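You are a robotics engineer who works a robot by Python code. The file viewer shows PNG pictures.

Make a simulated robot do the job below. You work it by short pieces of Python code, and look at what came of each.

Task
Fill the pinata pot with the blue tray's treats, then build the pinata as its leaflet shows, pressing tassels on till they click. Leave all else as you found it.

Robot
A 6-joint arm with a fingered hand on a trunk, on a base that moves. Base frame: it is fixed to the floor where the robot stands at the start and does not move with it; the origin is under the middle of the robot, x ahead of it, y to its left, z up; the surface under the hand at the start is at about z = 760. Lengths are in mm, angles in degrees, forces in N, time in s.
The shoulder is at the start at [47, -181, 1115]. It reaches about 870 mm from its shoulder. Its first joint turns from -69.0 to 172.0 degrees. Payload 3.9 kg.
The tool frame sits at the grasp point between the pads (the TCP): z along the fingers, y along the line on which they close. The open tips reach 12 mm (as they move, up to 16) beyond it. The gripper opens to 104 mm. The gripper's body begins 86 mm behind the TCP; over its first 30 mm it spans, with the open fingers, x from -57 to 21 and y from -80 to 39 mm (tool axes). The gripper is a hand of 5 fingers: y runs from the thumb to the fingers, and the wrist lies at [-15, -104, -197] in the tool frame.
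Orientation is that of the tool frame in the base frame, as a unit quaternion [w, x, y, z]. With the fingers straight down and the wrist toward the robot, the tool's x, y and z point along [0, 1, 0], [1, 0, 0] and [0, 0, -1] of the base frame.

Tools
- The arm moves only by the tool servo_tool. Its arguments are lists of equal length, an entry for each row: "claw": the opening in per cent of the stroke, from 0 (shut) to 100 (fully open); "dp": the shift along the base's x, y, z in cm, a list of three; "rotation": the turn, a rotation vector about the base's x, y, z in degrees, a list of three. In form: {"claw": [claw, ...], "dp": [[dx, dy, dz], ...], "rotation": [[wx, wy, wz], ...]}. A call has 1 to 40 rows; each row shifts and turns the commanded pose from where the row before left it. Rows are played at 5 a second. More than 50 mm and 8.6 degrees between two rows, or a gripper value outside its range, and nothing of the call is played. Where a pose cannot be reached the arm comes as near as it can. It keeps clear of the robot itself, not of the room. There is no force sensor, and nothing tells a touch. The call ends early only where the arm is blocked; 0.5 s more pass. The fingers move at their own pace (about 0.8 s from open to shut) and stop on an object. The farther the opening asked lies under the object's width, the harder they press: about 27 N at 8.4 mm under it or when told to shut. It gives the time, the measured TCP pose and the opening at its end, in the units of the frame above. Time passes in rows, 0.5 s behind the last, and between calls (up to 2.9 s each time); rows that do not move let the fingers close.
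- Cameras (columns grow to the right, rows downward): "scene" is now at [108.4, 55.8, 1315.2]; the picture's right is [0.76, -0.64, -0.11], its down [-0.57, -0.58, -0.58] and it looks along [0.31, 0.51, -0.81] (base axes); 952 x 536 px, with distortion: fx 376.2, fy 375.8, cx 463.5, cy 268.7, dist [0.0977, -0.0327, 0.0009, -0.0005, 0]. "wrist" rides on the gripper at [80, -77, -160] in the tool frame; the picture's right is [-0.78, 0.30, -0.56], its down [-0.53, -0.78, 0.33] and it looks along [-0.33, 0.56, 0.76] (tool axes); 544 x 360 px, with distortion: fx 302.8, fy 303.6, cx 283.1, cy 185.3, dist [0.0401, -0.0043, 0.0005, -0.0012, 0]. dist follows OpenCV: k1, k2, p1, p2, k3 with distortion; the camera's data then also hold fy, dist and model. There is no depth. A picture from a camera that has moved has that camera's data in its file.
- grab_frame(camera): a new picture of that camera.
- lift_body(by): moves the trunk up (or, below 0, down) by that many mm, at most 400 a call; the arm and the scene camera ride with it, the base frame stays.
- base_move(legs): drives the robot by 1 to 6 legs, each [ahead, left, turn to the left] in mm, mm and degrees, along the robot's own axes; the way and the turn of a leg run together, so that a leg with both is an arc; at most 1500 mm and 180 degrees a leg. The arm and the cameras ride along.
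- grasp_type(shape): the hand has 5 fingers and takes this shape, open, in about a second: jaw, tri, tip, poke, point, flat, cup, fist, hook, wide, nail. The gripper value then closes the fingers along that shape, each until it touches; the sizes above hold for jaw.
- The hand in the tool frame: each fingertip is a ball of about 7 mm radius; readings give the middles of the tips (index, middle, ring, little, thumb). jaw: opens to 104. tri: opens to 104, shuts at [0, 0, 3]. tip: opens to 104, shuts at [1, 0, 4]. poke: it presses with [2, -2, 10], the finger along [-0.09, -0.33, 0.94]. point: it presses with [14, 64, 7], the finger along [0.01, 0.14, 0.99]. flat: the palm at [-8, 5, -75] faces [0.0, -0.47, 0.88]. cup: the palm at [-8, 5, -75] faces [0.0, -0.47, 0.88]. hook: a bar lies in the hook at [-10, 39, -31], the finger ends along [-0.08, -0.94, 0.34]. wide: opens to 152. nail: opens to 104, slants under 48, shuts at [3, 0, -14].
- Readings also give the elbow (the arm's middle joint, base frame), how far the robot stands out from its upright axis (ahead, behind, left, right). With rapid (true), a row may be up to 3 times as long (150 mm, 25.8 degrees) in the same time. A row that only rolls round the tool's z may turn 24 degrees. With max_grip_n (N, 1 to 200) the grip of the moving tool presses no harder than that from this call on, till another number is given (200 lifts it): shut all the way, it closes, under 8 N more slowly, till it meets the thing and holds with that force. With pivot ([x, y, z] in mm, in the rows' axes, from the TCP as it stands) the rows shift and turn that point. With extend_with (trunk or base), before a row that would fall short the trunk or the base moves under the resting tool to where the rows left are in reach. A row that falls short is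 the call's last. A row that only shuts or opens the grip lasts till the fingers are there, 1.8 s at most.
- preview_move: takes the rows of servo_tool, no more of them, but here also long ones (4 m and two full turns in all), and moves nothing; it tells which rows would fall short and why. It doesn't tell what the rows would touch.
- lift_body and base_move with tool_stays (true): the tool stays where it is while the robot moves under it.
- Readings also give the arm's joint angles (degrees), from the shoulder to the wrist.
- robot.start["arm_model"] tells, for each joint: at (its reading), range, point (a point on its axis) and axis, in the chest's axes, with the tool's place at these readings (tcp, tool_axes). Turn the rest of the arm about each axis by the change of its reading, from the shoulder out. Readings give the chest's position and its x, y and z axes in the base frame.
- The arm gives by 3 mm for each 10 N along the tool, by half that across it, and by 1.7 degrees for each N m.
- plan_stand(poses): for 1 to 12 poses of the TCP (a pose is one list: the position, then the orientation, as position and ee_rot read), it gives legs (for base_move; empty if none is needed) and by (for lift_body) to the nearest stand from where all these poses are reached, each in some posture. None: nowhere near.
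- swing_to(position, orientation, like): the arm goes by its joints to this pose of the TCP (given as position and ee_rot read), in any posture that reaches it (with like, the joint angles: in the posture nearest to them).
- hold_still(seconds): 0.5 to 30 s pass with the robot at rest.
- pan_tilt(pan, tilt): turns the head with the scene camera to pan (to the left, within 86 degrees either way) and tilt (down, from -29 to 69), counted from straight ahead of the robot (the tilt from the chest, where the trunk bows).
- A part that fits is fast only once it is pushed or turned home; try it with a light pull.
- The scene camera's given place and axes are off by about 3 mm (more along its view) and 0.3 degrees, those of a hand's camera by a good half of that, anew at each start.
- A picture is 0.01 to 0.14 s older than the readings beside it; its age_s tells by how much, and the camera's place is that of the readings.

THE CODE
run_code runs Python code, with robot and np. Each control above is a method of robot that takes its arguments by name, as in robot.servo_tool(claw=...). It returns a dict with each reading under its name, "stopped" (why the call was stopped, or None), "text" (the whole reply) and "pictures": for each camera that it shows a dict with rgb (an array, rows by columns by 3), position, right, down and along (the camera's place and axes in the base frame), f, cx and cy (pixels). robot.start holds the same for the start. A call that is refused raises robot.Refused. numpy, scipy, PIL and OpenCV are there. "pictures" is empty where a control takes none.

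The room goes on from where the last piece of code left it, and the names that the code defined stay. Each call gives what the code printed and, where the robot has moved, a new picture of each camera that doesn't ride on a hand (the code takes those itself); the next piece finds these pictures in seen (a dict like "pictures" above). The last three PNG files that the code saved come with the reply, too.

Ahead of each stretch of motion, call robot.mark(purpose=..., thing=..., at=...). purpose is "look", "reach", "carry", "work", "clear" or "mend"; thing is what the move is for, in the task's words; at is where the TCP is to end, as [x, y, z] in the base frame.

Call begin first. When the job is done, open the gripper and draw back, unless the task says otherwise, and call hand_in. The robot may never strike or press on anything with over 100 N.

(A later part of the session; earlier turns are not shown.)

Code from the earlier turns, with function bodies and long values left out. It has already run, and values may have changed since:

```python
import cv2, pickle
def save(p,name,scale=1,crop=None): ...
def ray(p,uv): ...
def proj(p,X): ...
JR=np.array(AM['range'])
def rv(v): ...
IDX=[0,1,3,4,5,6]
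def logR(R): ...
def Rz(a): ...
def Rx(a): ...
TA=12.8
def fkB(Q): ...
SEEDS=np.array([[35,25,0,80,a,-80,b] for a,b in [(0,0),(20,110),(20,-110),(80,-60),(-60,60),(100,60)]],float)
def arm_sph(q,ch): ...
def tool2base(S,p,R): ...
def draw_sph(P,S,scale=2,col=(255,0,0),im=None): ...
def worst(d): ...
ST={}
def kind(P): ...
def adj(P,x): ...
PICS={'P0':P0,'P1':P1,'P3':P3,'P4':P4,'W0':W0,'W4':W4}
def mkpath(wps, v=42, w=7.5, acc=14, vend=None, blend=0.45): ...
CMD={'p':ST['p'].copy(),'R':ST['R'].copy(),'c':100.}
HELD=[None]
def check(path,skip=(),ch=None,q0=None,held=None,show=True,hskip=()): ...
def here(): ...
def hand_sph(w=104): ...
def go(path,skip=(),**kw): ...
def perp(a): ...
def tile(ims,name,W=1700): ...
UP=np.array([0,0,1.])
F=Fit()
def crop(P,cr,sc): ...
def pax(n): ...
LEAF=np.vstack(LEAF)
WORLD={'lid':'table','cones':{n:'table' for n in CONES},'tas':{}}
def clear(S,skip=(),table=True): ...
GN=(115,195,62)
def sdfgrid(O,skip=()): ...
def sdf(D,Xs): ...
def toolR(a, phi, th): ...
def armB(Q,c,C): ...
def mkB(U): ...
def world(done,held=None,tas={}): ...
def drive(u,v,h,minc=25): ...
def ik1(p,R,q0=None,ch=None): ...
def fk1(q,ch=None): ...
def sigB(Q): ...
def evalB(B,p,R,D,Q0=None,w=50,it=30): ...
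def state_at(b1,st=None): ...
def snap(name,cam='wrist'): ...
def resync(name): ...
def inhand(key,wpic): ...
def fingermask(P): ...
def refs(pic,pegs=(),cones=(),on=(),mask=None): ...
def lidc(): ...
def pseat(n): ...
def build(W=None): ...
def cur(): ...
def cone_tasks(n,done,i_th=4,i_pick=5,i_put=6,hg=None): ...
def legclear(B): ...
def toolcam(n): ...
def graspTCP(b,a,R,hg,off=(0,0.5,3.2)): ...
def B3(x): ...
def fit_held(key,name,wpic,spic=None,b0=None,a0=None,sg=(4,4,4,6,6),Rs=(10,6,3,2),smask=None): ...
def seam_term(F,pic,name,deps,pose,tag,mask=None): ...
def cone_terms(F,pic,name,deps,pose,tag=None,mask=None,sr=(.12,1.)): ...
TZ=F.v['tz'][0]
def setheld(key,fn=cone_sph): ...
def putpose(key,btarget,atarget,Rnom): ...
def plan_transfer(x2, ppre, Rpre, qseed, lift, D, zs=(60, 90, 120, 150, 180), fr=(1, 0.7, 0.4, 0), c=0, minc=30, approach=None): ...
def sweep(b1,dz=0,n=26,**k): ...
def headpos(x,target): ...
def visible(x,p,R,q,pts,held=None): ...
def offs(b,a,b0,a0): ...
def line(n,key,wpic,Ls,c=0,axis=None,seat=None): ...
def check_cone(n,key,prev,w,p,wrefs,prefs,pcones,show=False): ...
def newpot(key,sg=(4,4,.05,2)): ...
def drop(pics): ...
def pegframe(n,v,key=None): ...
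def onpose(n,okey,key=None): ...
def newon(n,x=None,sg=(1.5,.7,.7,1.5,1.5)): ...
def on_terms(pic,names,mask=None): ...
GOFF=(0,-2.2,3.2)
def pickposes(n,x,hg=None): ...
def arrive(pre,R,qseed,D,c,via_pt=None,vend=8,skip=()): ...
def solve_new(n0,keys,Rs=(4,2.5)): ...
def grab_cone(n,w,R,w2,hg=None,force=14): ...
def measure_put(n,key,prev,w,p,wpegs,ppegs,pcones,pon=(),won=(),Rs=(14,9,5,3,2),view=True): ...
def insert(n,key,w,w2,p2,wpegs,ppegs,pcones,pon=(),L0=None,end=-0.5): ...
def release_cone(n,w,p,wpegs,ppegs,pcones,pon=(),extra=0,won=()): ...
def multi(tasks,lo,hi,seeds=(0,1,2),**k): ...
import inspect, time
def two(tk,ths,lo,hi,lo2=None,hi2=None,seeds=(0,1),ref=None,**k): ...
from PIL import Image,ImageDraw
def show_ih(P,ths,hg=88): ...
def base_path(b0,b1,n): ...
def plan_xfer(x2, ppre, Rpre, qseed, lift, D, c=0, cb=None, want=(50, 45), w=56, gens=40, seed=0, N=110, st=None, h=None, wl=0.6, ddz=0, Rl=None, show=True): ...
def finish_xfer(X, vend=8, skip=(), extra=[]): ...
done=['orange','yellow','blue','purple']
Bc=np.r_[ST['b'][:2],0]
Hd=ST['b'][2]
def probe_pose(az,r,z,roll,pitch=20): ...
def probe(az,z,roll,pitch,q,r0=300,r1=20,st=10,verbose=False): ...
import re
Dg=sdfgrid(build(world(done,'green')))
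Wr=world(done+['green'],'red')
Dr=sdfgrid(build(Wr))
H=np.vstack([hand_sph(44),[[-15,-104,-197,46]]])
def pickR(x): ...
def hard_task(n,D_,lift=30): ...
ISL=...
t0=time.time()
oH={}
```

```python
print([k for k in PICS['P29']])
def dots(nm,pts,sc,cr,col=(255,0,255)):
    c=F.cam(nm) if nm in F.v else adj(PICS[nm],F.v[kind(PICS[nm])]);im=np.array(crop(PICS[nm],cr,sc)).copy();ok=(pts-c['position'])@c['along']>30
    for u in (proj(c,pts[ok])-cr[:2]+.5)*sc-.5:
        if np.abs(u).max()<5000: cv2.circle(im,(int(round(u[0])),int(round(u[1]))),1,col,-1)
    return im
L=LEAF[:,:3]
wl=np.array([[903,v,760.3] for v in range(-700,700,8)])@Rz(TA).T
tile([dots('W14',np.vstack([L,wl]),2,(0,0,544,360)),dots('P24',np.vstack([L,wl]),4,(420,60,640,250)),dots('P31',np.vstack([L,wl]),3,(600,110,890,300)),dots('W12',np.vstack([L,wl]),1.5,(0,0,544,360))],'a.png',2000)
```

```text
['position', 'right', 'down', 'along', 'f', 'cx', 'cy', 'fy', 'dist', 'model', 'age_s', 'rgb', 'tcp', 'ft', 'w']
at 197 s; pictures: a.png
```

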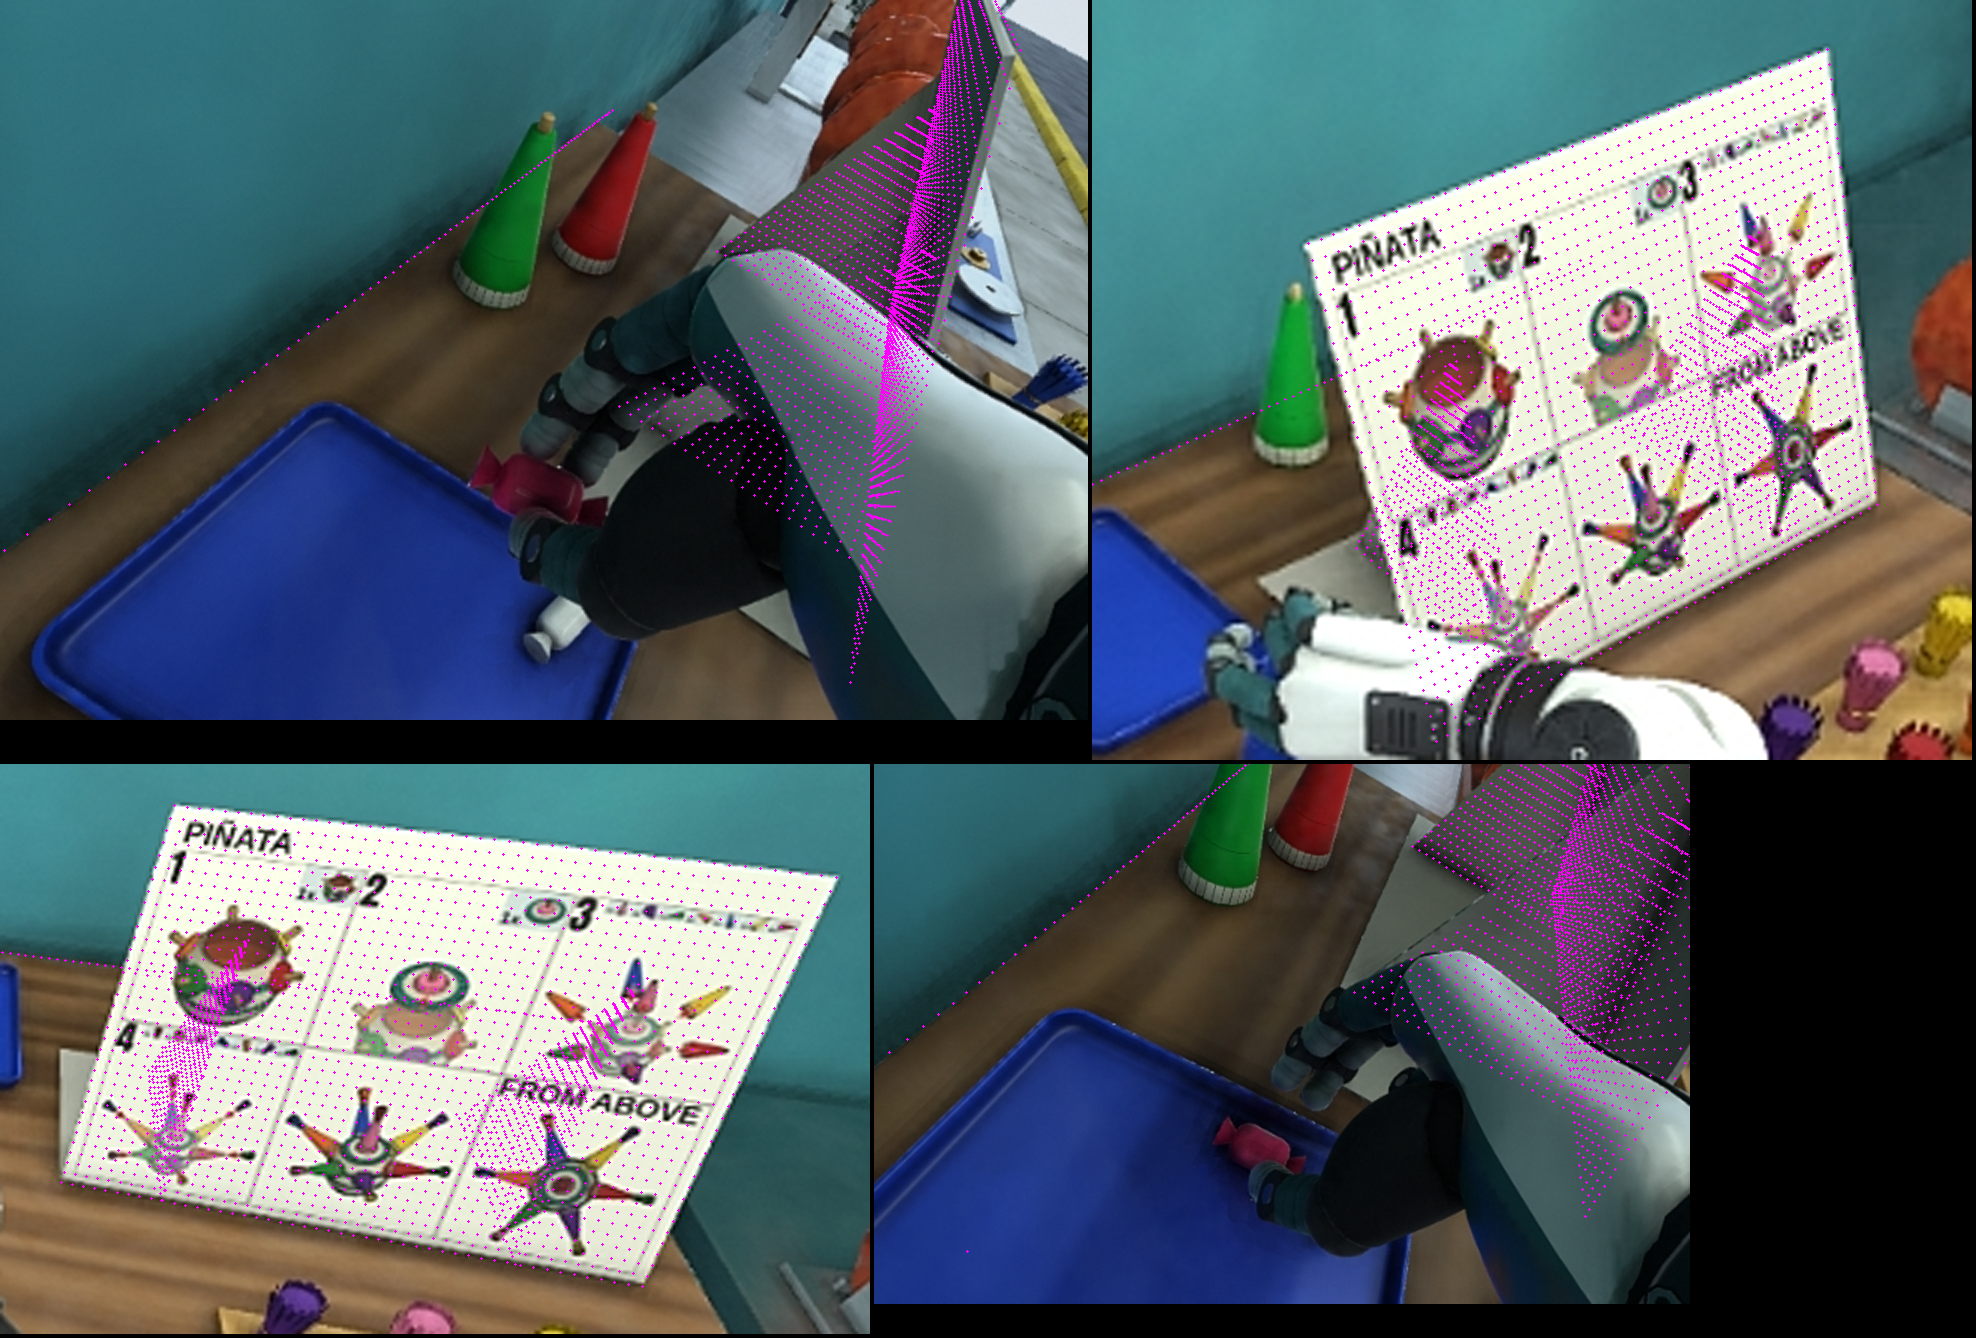

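```python
def camof(nm): return F.cam(nm) if nm in F.v else adj(PICS[nm],F.v[kind(PICS[nm])])
from scipy.optimize import least_squares
obs=[]
for nm,cols,rng,ax_ in (('P3',range(420,940,20),(95,140),0),('P24',range(5,160,10),(0,30),0),('P25',range(730,940,15),(0,50),0),('W42',range(10,150,10),(430,520),1),('W44',range(0,0),(0,0),0)):
    c=camof(nm);I=c['rgb'].astype(float)[...,0]
    for j in cols:
        s=I[rng[0]:rng[1],j] if ax_==0 else I[j,rng[0]:rng[1]];g_=np.abs(np.gradient(s));i=g_.argmax()
        if g_[i]<12 or i<2 or i>len(s)-3: continue
        t=rng[0]+(g_[i-2:i+3]*np.arange(i-2,i+3)).sum()/g_[i-2:i+3].sum();uv=(j,t) if ax_==0 else (t,j)
        r_=ray(c,np.array(uv,float));r_=r_[1] if isinstance(r_,tuple) else r_
        obs.append((nm,c['position']@Rz(TA),np.ravel(r_)@Rz(TA)))
def rs_(x): return np.array([(o+d*((x[0]+x[2]*0-o[0])/d[0]))[2]-x[1] for _,o,d in obs])
s=least_squares(rs_,[920,1200,0],loss='soft_l1');print(s.x,{nm:(np.round(np.mean([r for r,o in zip(rs_(s.x),obs) if o[0]==nm]),1),sum(o[0]==nm for o in obs)) for nm in set(o[0] for o in obs)},np.std(rs_(s.x)))
c=camof('P33');im=draw_sph(c,np.vstack([arm_sph(ST['q'],ST['ch']),tool2base(hand_sph(52),ST['p'],ST['R'])]),3);Image.fromarray(im[560:1500,1250:2500]).save('a.png')
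```

```text
[ 924.3 1248.8    0. ] {'P3': (np.float64(0.1), 26), 'P25': (np.float64(0.2), 14), 'W42': (np.float64(-0.0), 14), 'P24': (np.float64(-0.4), 13)} 0.28931641230704463
at 197 s; pictures: a.png
```

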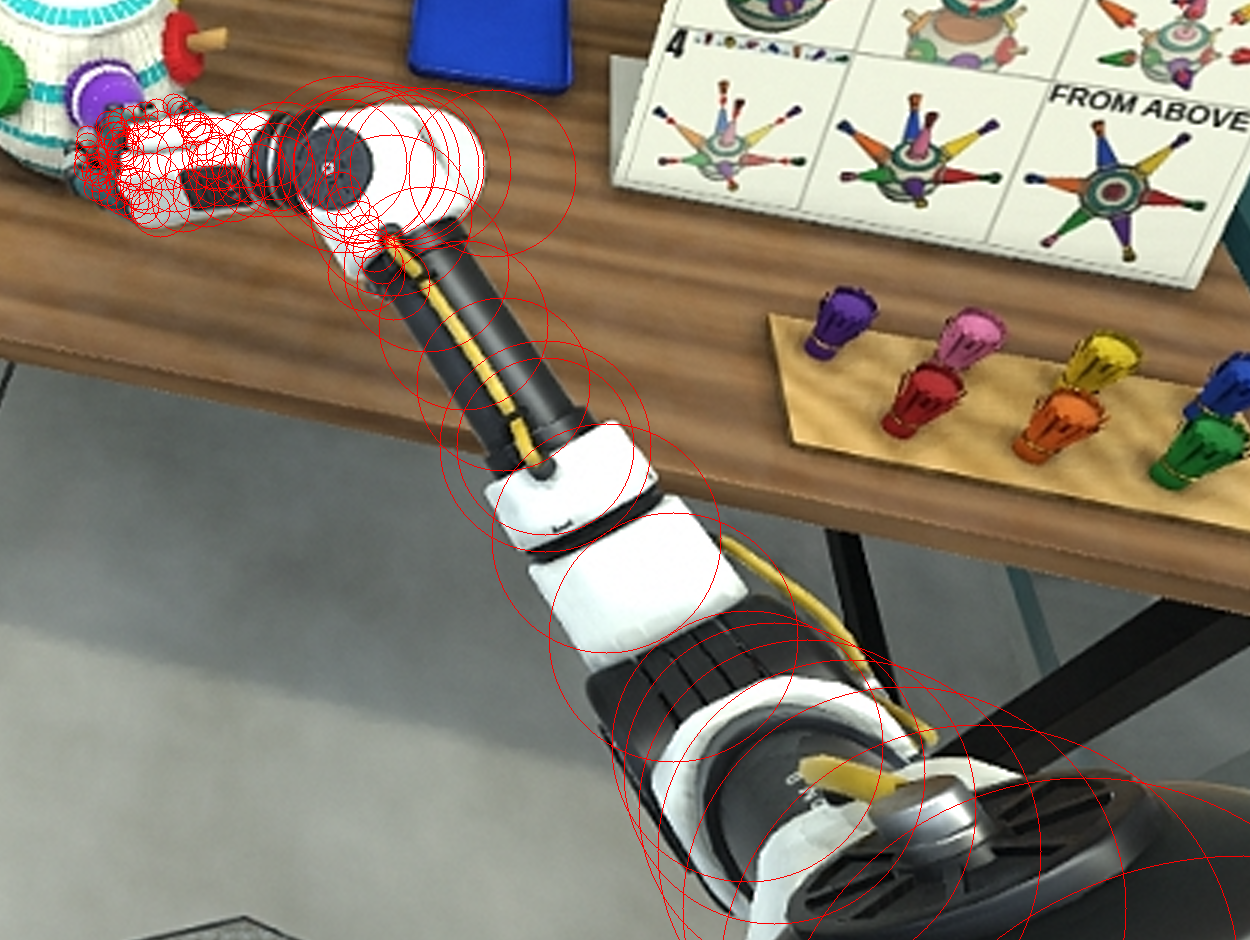

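```python
src=inspect.getsource(sdf).replace('903','922')+inspect.getsource(clear).replace('903','922');exec(src)
t0=time.time();dz=cur()[3]
for n,D_ in (('green',Dg),('red',Dr)):
    for dzr in ((dz,dz),(100,230)):
        print('=====',n,dzr)
        oH[n,dzr[1]>200]=multi([hard_task(n,D_)],[-20,-500,50,dzr[0],5,90,88,0],[32,-150,105,dzr[1],50,160,95,0],seeds=(0,1,2),cap=32)
print(time.time()-t0)
```

```text
===== green (np.float64(110.0492610837439), np.float64(110.0492610837439))
  alts [([32, -357, 81, 110, 22, 117, 91, 0], np.float64(17.0)), ([32, -346, 80, 110, 24, 118, 92, 0], np.float64(17.0))]
x [32.0, -356.0, 80.0, 110.0, 24.0, 120.0, 94.0, 0.0] score 17.2
     q [7, 71, 0, 42, 110, -62, -106] margin,arm,hand (16.0, 32.0, 31.0)
     q [-1, 77, 0, 48, 119, -59, -103] margin,arm,hand (16.0, 59.0, 17.0)
===== green (100, 230)
  alts [([29, -317, 80, 131, 32, 120, 95, 0], np.float64(17.3)), ([32, -348, 81, 112, 24, 118, 89, 0], np.float64(16.6))]
x [31.0, -337.0, 82.0, 135.0, 30.0, 120.0, 92.0, 0.0] score 17.7
     q [-2, 72, 0, 40, 125, -54, -118] margin,arm,hand (16.0, 34.0, 31.0)
     q [-13, 79, 0, 46, 137, -51, -117] margin,arm,hand (16.0, 64.0, 16.0)
===== red (np.float64(110.0492610837439), np.float64(110.0492610837439))
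  alts [([32, -352, 75, 110, 27, 131, 89, 0], np.float64(15.9)), ([30, -348, 75, 110, 30, 131, 91, 0], np.float64(15.2))]
x [32.0, -366.0, 75.0, 110.0, 28.0, 133.0, 92.0, 0.0] score 16.4
     q [2, 73, 0, 41, 121, -72, -127] margin,arm,hand (15.0, 31.0, 31.0)
     q [-8, 79, 0, 46, 132, -69, -125] margin,arm,hand (15.0, 61.0, 16.0)
===== red (100, 230)
  alts [([30, -338, 76, 131, 35, 133, 93, 0], np.float64(15.3)), ([28, -374, 78, 106, 23, 130, 94, 0], np.float64(13.4))]
x [28.0, -368.0, 75.0, 104.0, 28.0, 134.0, 93.0, 0.0] score 15.9
     q [1, 74, 0, 40, 122, -73, -128] margin,arm,hand (14.0, 31.0, 32.0)
     q [-9, 80, 0, 45, 134, -69, -127] margin,arm,hand (14.0, 60.0, 17.0)
56.45298647880554
at 197 s; pictures: none, as the robot has not moved
```

```python
pts=[]
for az in range(-35,-101,-5):
    best=None
    for pitch in (0,15):
        for roll in range(-180,180,15):
            p,R=probe_pose(az,210,748,roll,pitch);Q,mg,ca,ch_=evalB(np.array([[*ST['b'],cur()[3]]]),p[None],R[None],np.full(GN,150.,'f4'));s_=min(mg[0],14)-pitch*.1+6*abs(np.cos(np.radians(roll)))
            if best is None or s_>best[0]: best=(s_,roll,pitch,Q[0])
    o,rs,Q,E=probe(az,748,best[1],best[2],best[3],r0=255,r1=150,st=3)
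    m=re.search(r'\(row (\d+): ([^;]*);',o['text'])
    if not m: print(az,'free to',rs[-1]);continue
    i=int(m.group(1))-11;p,R=probe_pose(az,rs[i]+3,748,best[1],best[2]);ft=(np.array(ST['r']['fingertips'])[[0,1,4]]@R.T+p-Bc)@Rz(Hd)
    print(az,rs[i]+3,m.group(2)[-12:],best[1],best[2],ft.round().astype(int).tolist());pts.append(ft)
```

```text
-35 237 robot's body 120 15 [[211, -107, 738], [211, -116, 723], [171, -156, 764]]
-40 243 robot's body 120 0 [[204, -128, 739], [199, -134, 724], [165, -177, 765]]
-45 237 robot's body 150 0 [[181, -147, 724], [172, -157, 714], [154, -178, 778]]
-50 243 robot's body 150 0 [[172, -167, 724], [161, -176, 714], [141, -195, 778]]
-55 234 robot's body 165 0 [[145, -178, 718], [132, -188, 713], [126, -194, 781]]
-60 216 robot's body -180 0 [[113, -178, 715], [99, -187, 713], [107, -185, 782]]
-65 204 robot's body -180 0 [[92, -176, 715], [77, -184, 713], [85, -182, 782]]
-70 198 robot's body -180 0 [[74, -178, 715], [58, -185, 713], [67, -183, 782]]
-75 189 robot's body -165 0 [[48, -178, 714], [31, -183, 717], [57, -178, 781]]
-80 186 robot's body -150 0 [[23, -180, 715], [7, -183, 722], [49, -178, 778]]
-85 183 robot's body -135 0 [[-1, -179, 718], [-15, -181, 729], [40, -177, 772]]
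-90 180 robot's body -120 0 [[-24, -175, 724], [-34, -176, 738], [30, -177, 765]]
-95 183 robot's body -120 0 [[-40, -175, 724], [-49, -175, 738], [14, -182, 765]]
-100 189 robot's body -105 0 [[-61, -176, 731], [-67, -176, 747], [0, -189, 757]]
at 197 s; pictures: scene
```

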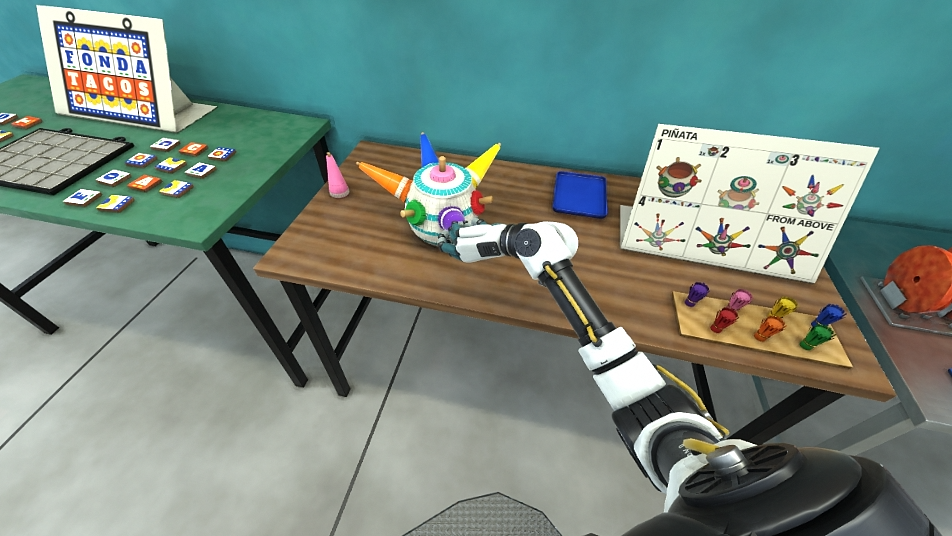

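```python
def refine(Q0,chs,vi,D,H,want=(55,45),ramp=.3,it=30,wsig=45,wl=.6,show=True,wc=1.):
    # Q0: joint states; chs: chest per state; vi: variable number per state (-1 = fixed)
    Q=np.array(Q0,float);K=len(Q);vi=np.array(vi);nv=vi.max()+1;cs=np.array([a[0] for a in chs]);Cs=np.array([a[1] for a in chs]);mv=np.array([np.abs(cs[i+1]-cs[i]).max()+np.abs(Cs[i+1]-Cs[i]).max()>1e-6 for i in range(K-1)])
    def feat(Q):
        p,R,_,_=fkB(Q);p=np.einsum('nij,nj->ni',Cs,p)+cs;R=Cs@R;A,ra=armB(Q,cs,Cs)
        return np.c_[p,R.reshape(K,9)*170,Q[:,IDX]*2.2],np.c_[sdf(D,A)-ra,sdf(D,H[:,:3]@R.transpose(0,2,1)+p[:,None])-H[:,3],np.minimum(Q-JR[:,0],JR[:,1]-Q)[:,IDX],sigB(Q)]
    na=18;nh=len(H);W=np.r_[[want[0]]*na,[want[1]]*nh,[13]*6,wsig];wt=np.r_[[.35*wc]*na,[.3*wc]*nh,[1.7]*6,.5];rk=np.r_[[ramp]*(na+nh),[.05]*6,.08]
    grp=np.r_[0,np.cumsum(mv[1:]!=mv[:-1])]
    def parts(G,Cn):
        dG=np.diff(G,axis=0);dl=np.linalg.norm(dG[:,:12],axis=1);S=np.r_[0,np.cumsum(dl)];T=np.minimum(W,np.minimum(Cn[0]+rk*S[:,None],Cn[-1]+rk*(S[-1]-S)[:,None]))
        L=np.linalg.norm(dG,axis=1);w1=np.zeros(K-1)
        for g_ in np.unique(grp): m=grp==g_;w1[m]=np.sqrt((wl if mv[m][0] else 1)/(2*max(np.sqrt((L[m]**2).mean()),3)))
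        return T,w1
    def resid(G,Cn,T,w1):
        dG=np.diff(G,axis=0);sm=(~mv[1:])&(~mv[:-1]);return dG*w1[:,None],(dG[1:]-dG[:-1])*(sm*w1[1:]*1.5)[:,None],np.maximum(T-Cn,0)*wt
    lam=1e-2
    for k_ in range(it):
        G,Cn=feat(Q);T,w1=parts(G,Cn);r1,r2,r3=resid(G,Cn,T,w1);c0=(r1**2).sum()+(r2**2).sum()+(r3**2).sum();JG=[];JC=[]
        for j in IDX:
            Qp=Q.copy();Qp[:,j]+=.15;Qm=Q.copy();Qm[:,j]-=.15;a1,a2=feat(Qp);b1_,b2_=feat(Qm);JG.append((a1-b1_)/.3);JC.append((a2-b2_)/.3)
        JG=np.stack(JG,2);JC=-np.stack(JC,2)*((r3>0)*wt)[:,:,None];A=np.zeros((nv+1,6,nv+1,6));g=np.zeros((nv+1,6));sm=(~mv[1:])&(~mv[:-1])
        def acc(r,terms):
            for i,Ji in terms:
                g[vi[i]]+=Ji.T@r
                for j,Jj in terms: A[vi[i],:,vi[j],:]+=Ji.T@Jj
        for s in range(K):
            acc(r3[s],[(s,JC[s])])
            if s<K-1: acc(r1[s],[(s,-JG[s]*w1[s]),(s+1,JG[s+1]*w1[s])])
            if s<K-2 and sm[s]: w_=w1[s+1]*1.5;acc(r2[s],[(s,JG[s]*w_),(s+1,-2*JG[s+1]*w_),(s+2,JG[s+2]*w_)])
        A=A[:nv,:,:nv].reshape(nv*6,-1);g=g[:nv].ravel()
        for _ in range(8):
            d=-np.linalg.solve(A+lam*np.eye(len(g)),g).reshape(nv,6);d*=min(1,12/np.abs(d).max());Qn=Q.copy();Qn[np.ix_(vi>=0,IDX)]+=d[vi[vi>=0]]
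            c1=sum((r**2).sum() for r in resid(*feat(Qn),T,w1))
            if c1<c0: Q=Qn;lam=max(lam/3,1e-3);break
            lam*=5
    G,Cn=feat(Q);T,w1=parts(G,Cn);r1,r2,r3=resid(G,Cn,T,w1);cost=2*(r1**2).sum()+(r2**2).sum()+(r3**2).sum()
    if show:
        print('cost',round(cost),'len',round(np.linalg.norm(np.diff(G[:,:3],axis=0),axis=1).sum()),'direct',round(np.linalg.norm(G[0,:3]-G[-1,:3])),'margin',Cn[:,-7:-1].min().round(),'sig',Cn[:,-1].min().round())
        print('  arm ',Cn[:,:na].min(1).round().astype(int).tolist());print('  hand',Cn[:,na:na+nh].min(1).round().astype(int).tolist())
    return Q,cost,G[:,:3]
def xfer(x2,ppre,Rpre,qseed,lift,D,c=0,cb=None,w=56,via1=[],via2=[],qm0=None,M=(14,14),st=None,h=None,Rl=None,**k):
    cb=c if cb is None else cb;st=st or (ST['p'],ST['R'],ST['q'],ST['ch'],ST['b']);h=h or here();ch0,b0=st[3],np.array(st[4],float)
    pl=h[0]+np.array(lift);Rl=h[1] if Rl is None else Rl;ql,e=ik1(pl,Rl,st[2],ch0);assert e<1,'lift'
    nodrive=x2 is None;chs=[ch0] if nodrive else [state_at(b,st)[3] for b in base_path(b0,np.array(B3(x2),float),14)];ch1=chs[-1];qp,e=ik1(ppre,Rpre,qseed,ch1);assert e<1,'pre'
    H=hand_sph(w)[::2];H=np.vstack([H,HELD[0]]) if HELD[0] is not None else H
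    def poly(P,n): P=np.array(P);S=np.r_[0,np.cumsum(np.linalg.norm(np.diff(P,axis=0),axis=1)+1e-6)];return np.stack([np.interp(np.linspace(0,S[-1],n),S,P[:,j]) for j in range(7)],1)
    best=None
    for qm in (qm0 if qm0 is not None else [(ql+qp)/2]):
        if callable(qm): qm=qm(ql,qp,ch0)
        if nodrive: Q0=poly([ql]+via1+[qm]+via2+[qp],M[0]+M[1]);CH=[ch0]*len(Q0);vi=[-1]+list(range(len(Q0)-2))+[-1]
        else:
            Q0=np.vstack([poly([ql]+via1+[qm],M[0]),np.repeat(qm[None],12,0),poly([qm]+via2+[qp],M[1])]);CH=[ch0]*M[0]+chs[1:-1]+[ch1]*M[1];vi=[-1]+list(range(M[0]-1))+[M[0]-2]*13+list(range(M[0]-1,M[0]+M[1]-3))+[-1]
        Q,cost,P_=refine(Q0,CH,vi,D,H,show=False,**k)
        if best is None or cost<best[1]: best=(Q,cost,CH,vi)
    Q,cost,P_=refine(best[0],best[2],best[3],D,H,**{**k,'it':10});n1=len(Q) if nodrive else M[0];qm=Q[n1-1]
    print('  ql',ql.round(),'qm',qm.round(),'qp',qp.round(),'\n  mid',P_[n1-1],'after',P_[-M[1]])
    cl=lambda t:c+(cb-c)*min(1,t*1.5) if nodrive else c
    w1=[h,(pl,Rl,h[2] if HELD[0] is not None else c)]+([(*fk1(q,ch0),cl((i+1)/(n1-1))) for i,q in enumerate(Q[1:n1])] if np.abs(qm-ql).max()>3 else [])
    return dict(cost=cost,w1=w1,p1=mkpath(w1,w=8.2,acc=11,vend=8 if nodrive else None),Q=Q,P=P_,Q2=Q[-M[1]+1:],qm=qm,qp=qp,ch1=ch1,x2=x2,ppre=ppre,Rpre=Rpre,c=c,cb=cb)
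def highq(f,z):
    def fn(ql,qp,ch):
        q=ql+(qp-ql)*f;p,R=fk1(q,ch);return ik1(np.r_[p[:2],max(z,p[2])],R,q,ch)[0]
    return fn
xg=np.array([31,-352,80,dz,24,119,90,0.]);Rk=pickR(xg);g=np.r_[F.v['c_green'],TZ+xg[6]]-Rk@np.array(GOFF)
qg,e=ik1(g,Rk,np.array([7,71,0,42,110,-62,-106.]),state_at(B3(xg))[3]);print(qg,e,sigB(qg[None]))
tk=cone_tasks('green',done,hg=90)
bG2=multi([tk[1]],[-400,100,-40,dz,24,0,-180],[20,900,110,dz,24,0,180],seeds=(0,1,2,3),ref=(xg[:4],qg),wd=.004)
```

```text
[  10.7   71.4    0.    43.   110.9  -61.  -104.7] 0.06054901764203764 [29.6]
  alts [([-400, 100, 94, 110, 24, 0, -15], np.float64(23.9)), ([-400, 111, 93, 110, 24, 0, -15], np.float64(23.8)), ([-400, 100, 93, 110, 24, 0, -16], np.float64(23.8))]
x [-400.0, 100.0, 94.0, 110.0, 24.0, 0.0, -18.0] score 23.9
     q [-8, 60, 0, 89, 20, -68, -67] margin,arm,hand (35.0, 90.0, 50.0)
     q [-1, 54, 0, 97, 14, -81, -69] margin,arm,hand (34.0, 90.0, 108.0)
at 197 s; pictures: none, as the robot has not moved
```

```python
OB=build();D=sdfgrid(OB);HELD[0]=None;chg=state_at(B3(xg))[3];uhat=Rz(TA)[:,0];vhat=Rz(TA)[:,1]
v2=[];q_=qg
for d_ in ([0,0,50],uhat*8+[0,0,110],uhat*8+[0,0,220],-uhat*80+[0,0,270]):
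    q_,e=ik1(g+d_,Rk,q_,chg);v2.append(q_);print(q_.round(),round(e,1),sigB(q_[None]).round())
lift=pax('purple')*55
t0=time.time()
X=xfer(xg,g,Rk,qg,lift,D,c=46,w=48,via2=v2[::-1][1:],qm0=[v2[-1],v2[-2]],M=(12,22),wsig=32)
print(time.time()-t0);print((X['P'][-22:]@Rz(TA)).round().astype(int).tolist());print(X['Q2'].round().astype(int).tolist())
```

```text
[  -3.   82.    0.   51.  126.  -57. -102.] 0.0 [25.]
[  -9.   91.    0.   50.  137.  -58. -102.] 0.0 [12.]
[  6.  95.   0.  50. 126. -71. -91.] 15.6 [2.]
[ 41.  80.   0.  73.  92. -95. -62.] 93.6 [26.]
cost 1011 len 883 direct 725 margin 29.0 sig 29.0
  arm  [90, 90, 90, 90, 90, 90, 90, 90, 90, 90, 90, 90, 90, 90, 90, 90, 90, 90, 90, 90, 90, 90, 90, 90, 90, 90, 87, 85, 87, 90, 90, 90, 90, 90, 90, 90, 90, 90, 87, 76, 67, 60, 54, 52, 54, 29]
  hand [22, 26, 31, 34, 37, 39, 41, 42, 44, 44, 45, 45, 46, 52, 64, 77, 92, 106, 111, 111, 111, 111, 111, 95, 72, 65, 60, 56, 52, 48, 45, 44, 44, 45, 45, 46, 45, 43, 48, 47, 46, 45, 41, 34, 16, 8]
  ql [   7.   36.    0.  110.   65.  -46. -121.] qm [   7.   52.    0.  113.   74.  -49. -105.] qp [  11.   71.    0.   43.  111.  -61. -105.] 
  mid [282.7 184.  973.9] after [544.7 146.6 973.9]
4.0163893699646
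[[564, 22, 974], [584, 13, 979], [603, 2, 984], [622, -9, 990], [641, -21, 995], [659, -35, 1001], [677, -49, 1006], [695, -64, 1011], [714, -79, 1014], [732, -95, 1014], [751, -112, 1013], [769, -129, 1011], [786, -147, 1007], [802, -166, 1002], [816, -186, 994], [828, -206, 985], [840, -227, 974], [850, -248, 962], [857, -269, 946], [863, -289, 925], [861, -307, 896], [848, -318, 855]]
[[8, 56, 0, 111, 77, -51, -102], [10, 59, 0, 109, 79, -52, -100], [11, 62, 0, 107, 82, -53, -98], [12, 65, 0, 105, 84, -55, -96], [13, 67, 0, 103, 87, -56, -94], [14, 69, 0, 100, 89, -58, -93], [14, 71, 0, 97, 91, -60, -92], [15, 73, 0, 94, 93, -61, -91], [16, 74, 0, 90, 94, -63, -92], [16, 75, 0, 87, 96, -64, -92], [17, 76, 0, 83, 97, -64, -93], [17, 76, 0, 79, 99, -65, -94], [17, 77, 0, 74, 100, -66, -95], [17, 77, 0, 70, 101, -66, -97], [17, 77, 0, 66, 102, -67, -98], [17, 77, 0, 62, 103, -67, -100], [16, 77, 0, 58, 104, -66, -101], [15, 76, 0, 54, 105, -66, -103], [15, 76, 0, 50, 106, -65, -104], [13, 74, 0, 46, 108, -63, -105], [11, 71, 0, 43, 111, -61, -105]]
at 197 s; pictures: none, as the robot has not moved
```

```python
def preview_view(p,R,items,ref='W48'):
    c=toolcam(ref);im=Image.fromarray(PICS[ref]['rgb']//2);d=ImageDraw.Draw(im)
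    for b,a,prof,col in items:
        e1,e2=perp(a)
        for h,r in prof:
            pts=np.array([b+a*h+r*(np.cos(t)*e1+np.sin(t)*e2) for t in np.linspace(0,6.3,30)]);d.line([tuple(x) for x in proj(c,(pts-p)@R)],fill=col)
    return np.array(im)
CP=((0,29),(10,27.2),(40,22),(90,13),(119,8.1),(129,3.8))
it=[(np.r_[F.v['c_'+n],TZ],UP,CP,col) for n,col in (('green','lime'),('red','red'))]
tile([preview_view(*fk1(q,chg),it) for q in X['Q2'][-6:]],'a.png',1700)
check(X['p1'])
pth=mkpath([(*fk1(q,chg),46) for q in X['Q'][-22:]],v=10,w=2);Q,E,res=check(pth,ch=chg,q0=X['qm']);print(len(pth))
print([round(clear(tool2base(hand_sph(48),a[0],a[1]))['cone_green']) for a in pth[-16:]])
print(sweep(B3(xg),state=(*fk1(X['qm']),X['qm'],ST['ch'],ST['b'])))
```

```text
rows 7 ikerr 0.1 at 6 margin 30.0 at 4 maxdq 8.0 qend [   7.   52.    0.  113.   74.  -49. -105.] 
  near [((11, 0), 'hand_cone_purple')]
rows 56 ikerr 0.1 at 54 margin 29.0 at 55 maxdq 2.0 qend [  11.   71.    0.   43.  111.  -61. -105.] 
  near [((7, 54), 'hand_cone_green'), ((27, 51), 'hand_leaflet'), ((28, 55), 'arm_leaflet'), ((39, 47), 'hand_wall')]
56
[85, 77, 69, 61, 53, 45, 38, 31, 24, 18, 14, 12, 9, 8, 7, 7]
sweep ('cone_purple', 37) legs 5 max u 31
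37
at 197 s; pictures: a.png
```

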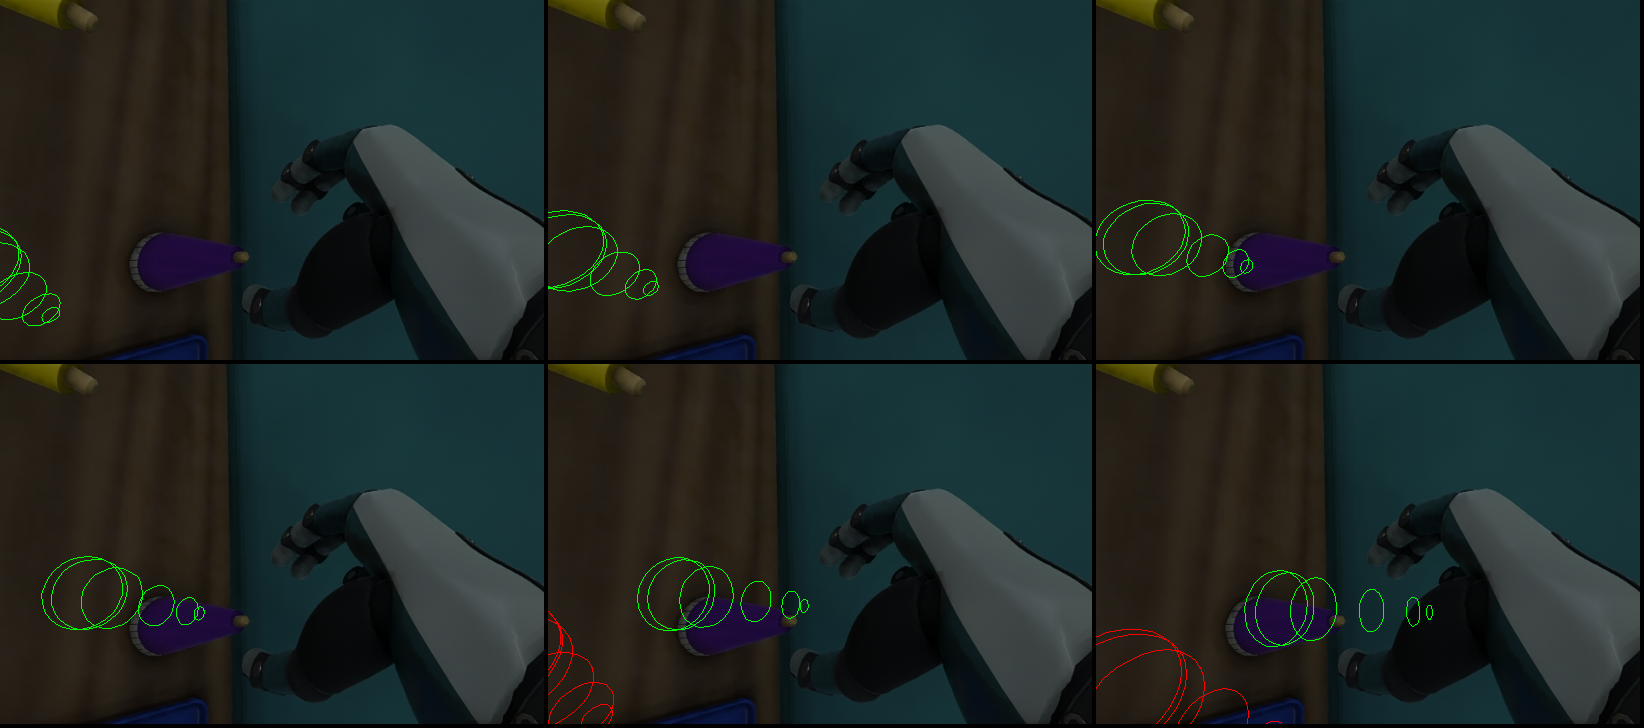

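```python
def finish2(X,upto=None,vend=8,skip=(),v=42,dry=False,extra=[]):
    Q2=X['Q2'][:upto];n=len(Q2);pm,Rm=fk1(X['qm'],X['ch1']);dp=CMD['p']-pm;dr=logR(CMD['R']@Rm.T);w=[]
    for i,q in enumerate(Q2):
        p,R=fk1(q,X['ch1']);t=(i+1)/n;f_=max(0,1-t*1.6);w.append((p+dp*f_,rv(dr*f_)@R if f_>0 else R,X['c']+(X['cb']-X['c'])*min(1,t*1.5)))
    if upto is None: w[-1]=(X['ppre'],X['Rpre'],X['cb'])
    pth=mkpath([here()]+w+extra,v=v,w=8.2*v/42,vend=vend)
    return (check(pth,skip) if dry else go(pth,skip))
go(X['p1'])
robot.mark(purpose='reach',thing='green cone',at=g.tolist())
drive(*xg[:3],minc=30)
Q,E,res=finish2(X,-2,dry=True)
```

```text
rows 7 ikerr 0.1 at 6 margin 30.0 at 4 maxdq 8.0 qend [   7.   52.    0.  113.   74.  -49. -105.] 
  near [((11, 0), 'hand_cone_purple')]
t 199.3 p [283.8 183.  973.4] err [ 1.1 -1.  -0.5] [-0.4 -0.1  0. ] w 48.2 q [   8.   52.    0.  114.   73.  -50. -104.] stopped None
sweep ('cone_purple', 38) legs 5 max u 31
base [ 117.1 -335.7   79.8] uv [  39.8 -353.3] p [546.8 143.1 973.5] stopped None t 203.6 out [569.0, 325.0, 287.0, 522.0]
rows 15 ikerr 0.1 at 11 margin 31.0 at 0 maxdq 7.0 qend [  14.   76.    0.   51.  107.  -64. -103.] 
  near [((33, 14), 'hand_cone_green'), ((35, 14), 'hand_leaflet'), ((38, 14), 'hand_wall')]
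at 204 s; pictures: scene
```

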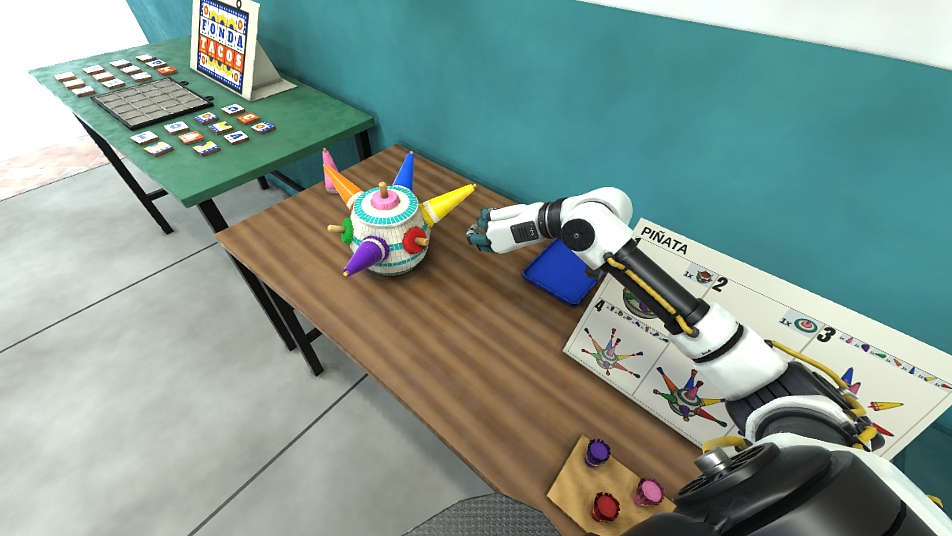

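```python
snap('P34','scene');snap('W53')
finish2(X,-2,v=38,vend=6)
snap('W54');snap('P35','scene')
n0=len(F.T);print(F.v['c_green']);refs('W54',[],['green'],mask=fingermask(PICS['W54']));solve_new(n0,['W54','c_green'],(8,4,2.5));F.show('c_green','W54')
tile([F.view('W54',None,4)],'a.png',1500);del F.T[n0:];save(PICS['W54'],'w.png',2)
```

```text
rows 17 ikerr 0.1 at 2 margin 31.0 at 0 maxdq 6.0 qend [  14.   76.    0.   51.  107.  -64. -103.] 
  near [((33, 16), 'hand_cone_green'), ((35, 16), 'hand_leaflet'), ((38, 16), 'hand_wall')]
t 208.3 p [905.  -88.6 926.2] err [-0.3  1.8  0.8] [ 0.3 -0.   0.1] w 48.2 q [   9.   78.    0.   54.  111.  -61. -103.] stopped None
[ 900.  -123.8]
c_green [900.21, -124.55] +- [0.66, 0.73]
W54 [0.25, 0.01, -0.16, -0.01, -0.0, -0.02] +- [0.43, 0.55, 0.5, 0.08, 0.09, 0.07]
at 208 s; pictures: scene, a.png, w.png
```

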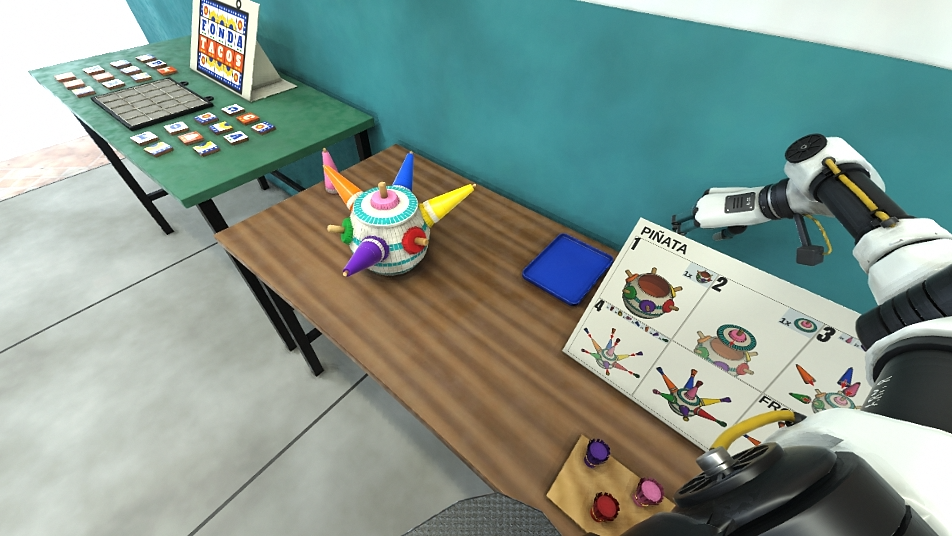

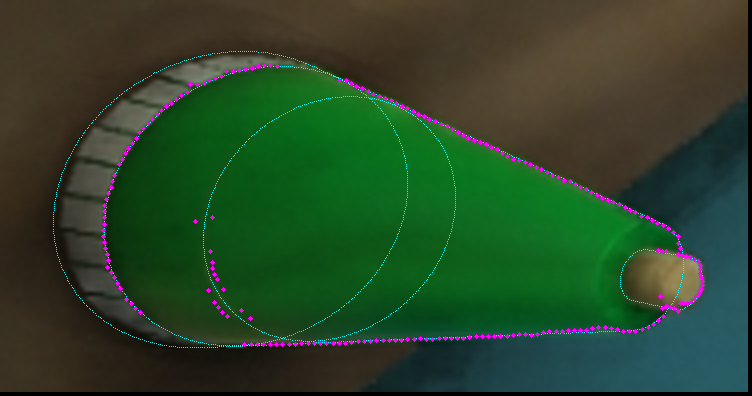

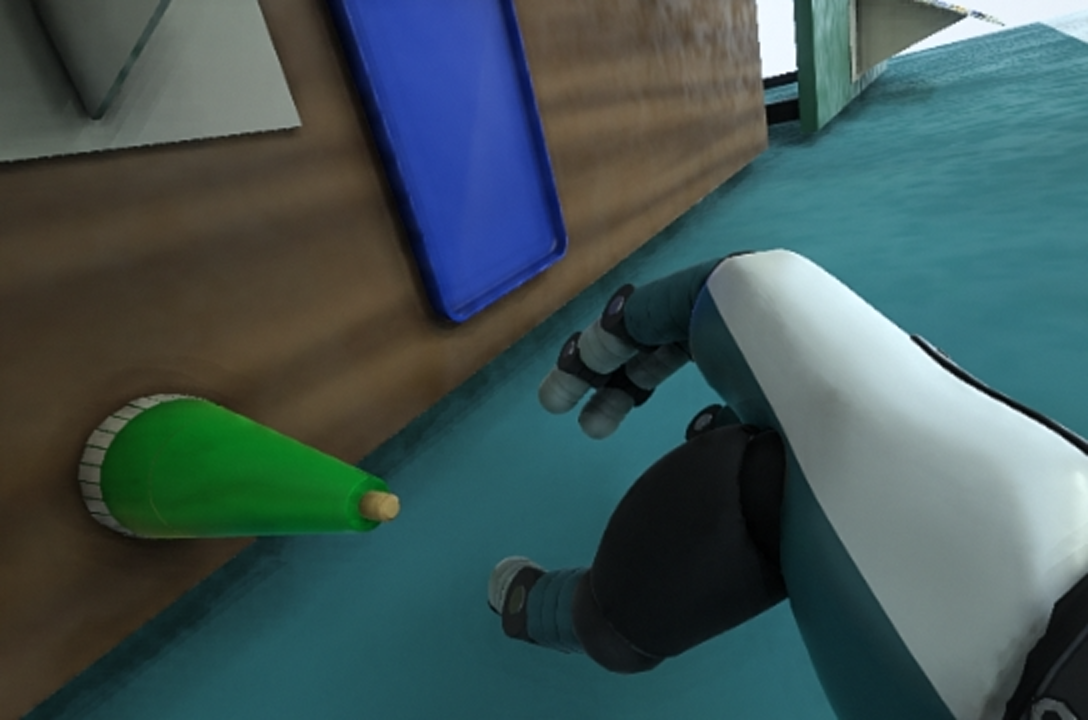

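```python
resync('W54');Bn=np.array([[*ST['b'],cur()[3]]]);Dg=sdfgrid(OB,('cone_green',))
for th in (24,28,32,36):
    o=[]
    for ph in (115,120,125):
        R=toolR(UP,ph,th);p=graspTCP(np.r_[F.v['c_green'],TZ],UP,R,90,GOFF);q,e=ik1(p,R)
        o.append((ph,round(e,1),q.round().astype(int).tolist(),int(sigB(q[None])[0]),round(min(clear(arm_sph(q,ST['ch'])).values())),worst(clear(tool2base(hand_sph(46),p,R),('cone_green',)))))
    print(th,*o,sep='\n   ')
```

```text
true tcp [905.  -88.6 926.5] cmd [905.3 -90.4 925.4] [ 0.3 -0.   0.1]
24
   (115, np.float64(0.0), [0, 75, 0, 51, 118, -52, -98], 34, 29, ('leaflet', 24))
   (120, np.float64(0.0), [10, 72, 0, 44, 112, -61, -105], 30, 28, ('leaflet', 33))
   (125, np.float64(0.0), [24, 68, 0, 34, 102, -71, -113], 18, 29, ('leaflet', 43))
28
   (115, np.float64(0.0), [-11, 80, 0, 55, 130, -43, -103], 31, 30, ('leaflet', 22))
   (120, np.float64(0.0), [-2, 76, 0, 50, 124, -52, -108], 34, 29, ('leaflet', 31))
   (125, np.float64(0.0), [9, 72, 0, 43, 116, -61, -114], 30, 27, ('leaflet', 42))
32
   (115, np.float64(0.0), [-20, 84, 0, 58, 144, -35, -112], 25, 30, ('leaflet', 21))
   (120, np.float64(0.0), [-12, 80, 0, 54, 136, -44, -115], 32, 30, ('leaflet', 31))
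   (125, np.float64(0.0), [-2, 76, 0, 48, 128, -53, -118], 33, 27, ('cone_red', 39))
36
   (115, np.float64(0.0), [-28, 87, 0, 58, 160, -30, -125], 20, 22, ('leaflet', 21))
   (120, np.float64(0.0), [-20, 83, 0, 55, 150, -38, -124], 27, 29, ('leaflet', 31))
   (125, np.float64(0.0), [-11, 79, 0, 51, 140, -47, -125], 33, 28, ('cone_red', 36))
at 208 s; pictures: none, as the robot has not moved
```

```python
def dense_to(p,R,qseed,D,c,w=46,n=12,want=(40,36),via=[],ramp=.35,wsig=28):
    q0,e=ik1(CMD['p'],CMD['R']);q1,e=ik1(p,R,qseed);assert e<1;P=np.array([q0]+via+[q1]);S=np.linspace(0,1,len(P));Q0=np.stack([np.interp(np.linspace(0,1,n),S,P[:,j]) for j in range(7)],1)
    H=hand_sph(w);H=np.vstack([H,HELD[0]]) if HELD[0] is not None else H
    Q,_,P_=refine(Q0,[ST['ch']]*n,[-1]+list(range(n-2))+[-1],D,H,want=want,ramp=ramp,wsig=wsig);return [(*fk1(q),c) for q in Q[1:-1]]+[(p,R,c)]
def after_grab(n,w2):
    snap(w2);print(ST['r']['fingertips'])
    p_,R_=PICS[w2]['tcp'];fit_held('ih_'+w2,n,w2,None,R_.T@(np.r_[F.v['c_'+n],TZ]-p_),R_.T@UP);b,a=inhand('ih_'+w2,w2)(F.v);print(b,a*57.3,'stood at',F.v['c_'+n])
    WORLD['cones'][n]=None;globals()['OB']=build();setheld('ih_'+w2);return 'ih_'+w2
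Rk=toolR(UP,122,28);g=graspTCP(np.r_[F.v['c_green'],TZ],UP,Rk,90,GOFF);D=sdfgrid(OB)
wp=dense_to(g,Rk,ST['q'],D,44);pth=mkpath([here()]+wp,v=22,w=5,acc=10,vend=5);check(pth)
print([round(clear(tool2base(hand_sph(46),a[0],a[1]))['cone_green']) for a in pth])
assert min(clear(tool2base(hand_sph(46),a[0],a[1]))['cone_green'] for a in pth)>4
go(pth+[(g,Rk,0)],('cone_green',),max_grip_n=12);k=after_grab('green','W55');tile([F.view('W55',None,4)],'a.png',1200)
```

```text
cost 236 len 95 direct 80 margin 34.0 sig 27.0
  arm  [52, 51, 51, 50, 50, 50, 50, 50, 51, 53, 57, 28]
  hand [34, 35, 36, 36, 36, 36, 35, 34, 34, 26, 16, 7]
rows 8 ikerr 0.1 at 6 margin 34.0 at 7 maxdq 5.0 qend [   2.   74.    0.   48.  121.  -56. -110.] 
  near [((7, 7), 'hand_cone_green'), ((28, 7), 'arm_leaflet'), ((30, 3), 'hand_leaflet'), ((34, 1), 'hand_wall'), ((43, 7), 'hand_cone_red')]
[36, 35, 22, 15, 10, 8, 7, 7]
rows 9 ikerr 0.1 at 6 margin 34.0 at 7 maxdq 5.0 qend [   2.   74.    0.   48.  121.  -56. -110.] 
  near [((28, 8), 'arm_leaflet'), ((30, 3), 'hand_leaflet'), ((34, 1), 'hand_wall'), ((43, 7), 'hand_cone_red')]
t 211.8 p [ 898.3 -123.8  853.6] err [ 0.5 -0.3 -0.9] [-0.2  0.  -0.1] w 20.7 q [  -2.   76.    0.   50.  124.  -53. -110.] stopped None
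[[8.8, 15.2, 4.0], [-7.9, 16.4, 3.8], [-24.8, -7.1, -55.8], [-36.3, -8.0, -61.6], [0.2, -21.3, 3.6]]
ih_W55 base [40.5 -3.2 83.6] tilt 29.0 0.6 axis at pads [-3.2 -2.2  4.9] sd [0.35, 0.36, 1.19, 0.37, 0.66]
[ 903.  -125.   760.8] [ 0.5  1.3 57.3] stood at [ 900.2 -124.6]
at 212 s; pictures: scene, a.png
```

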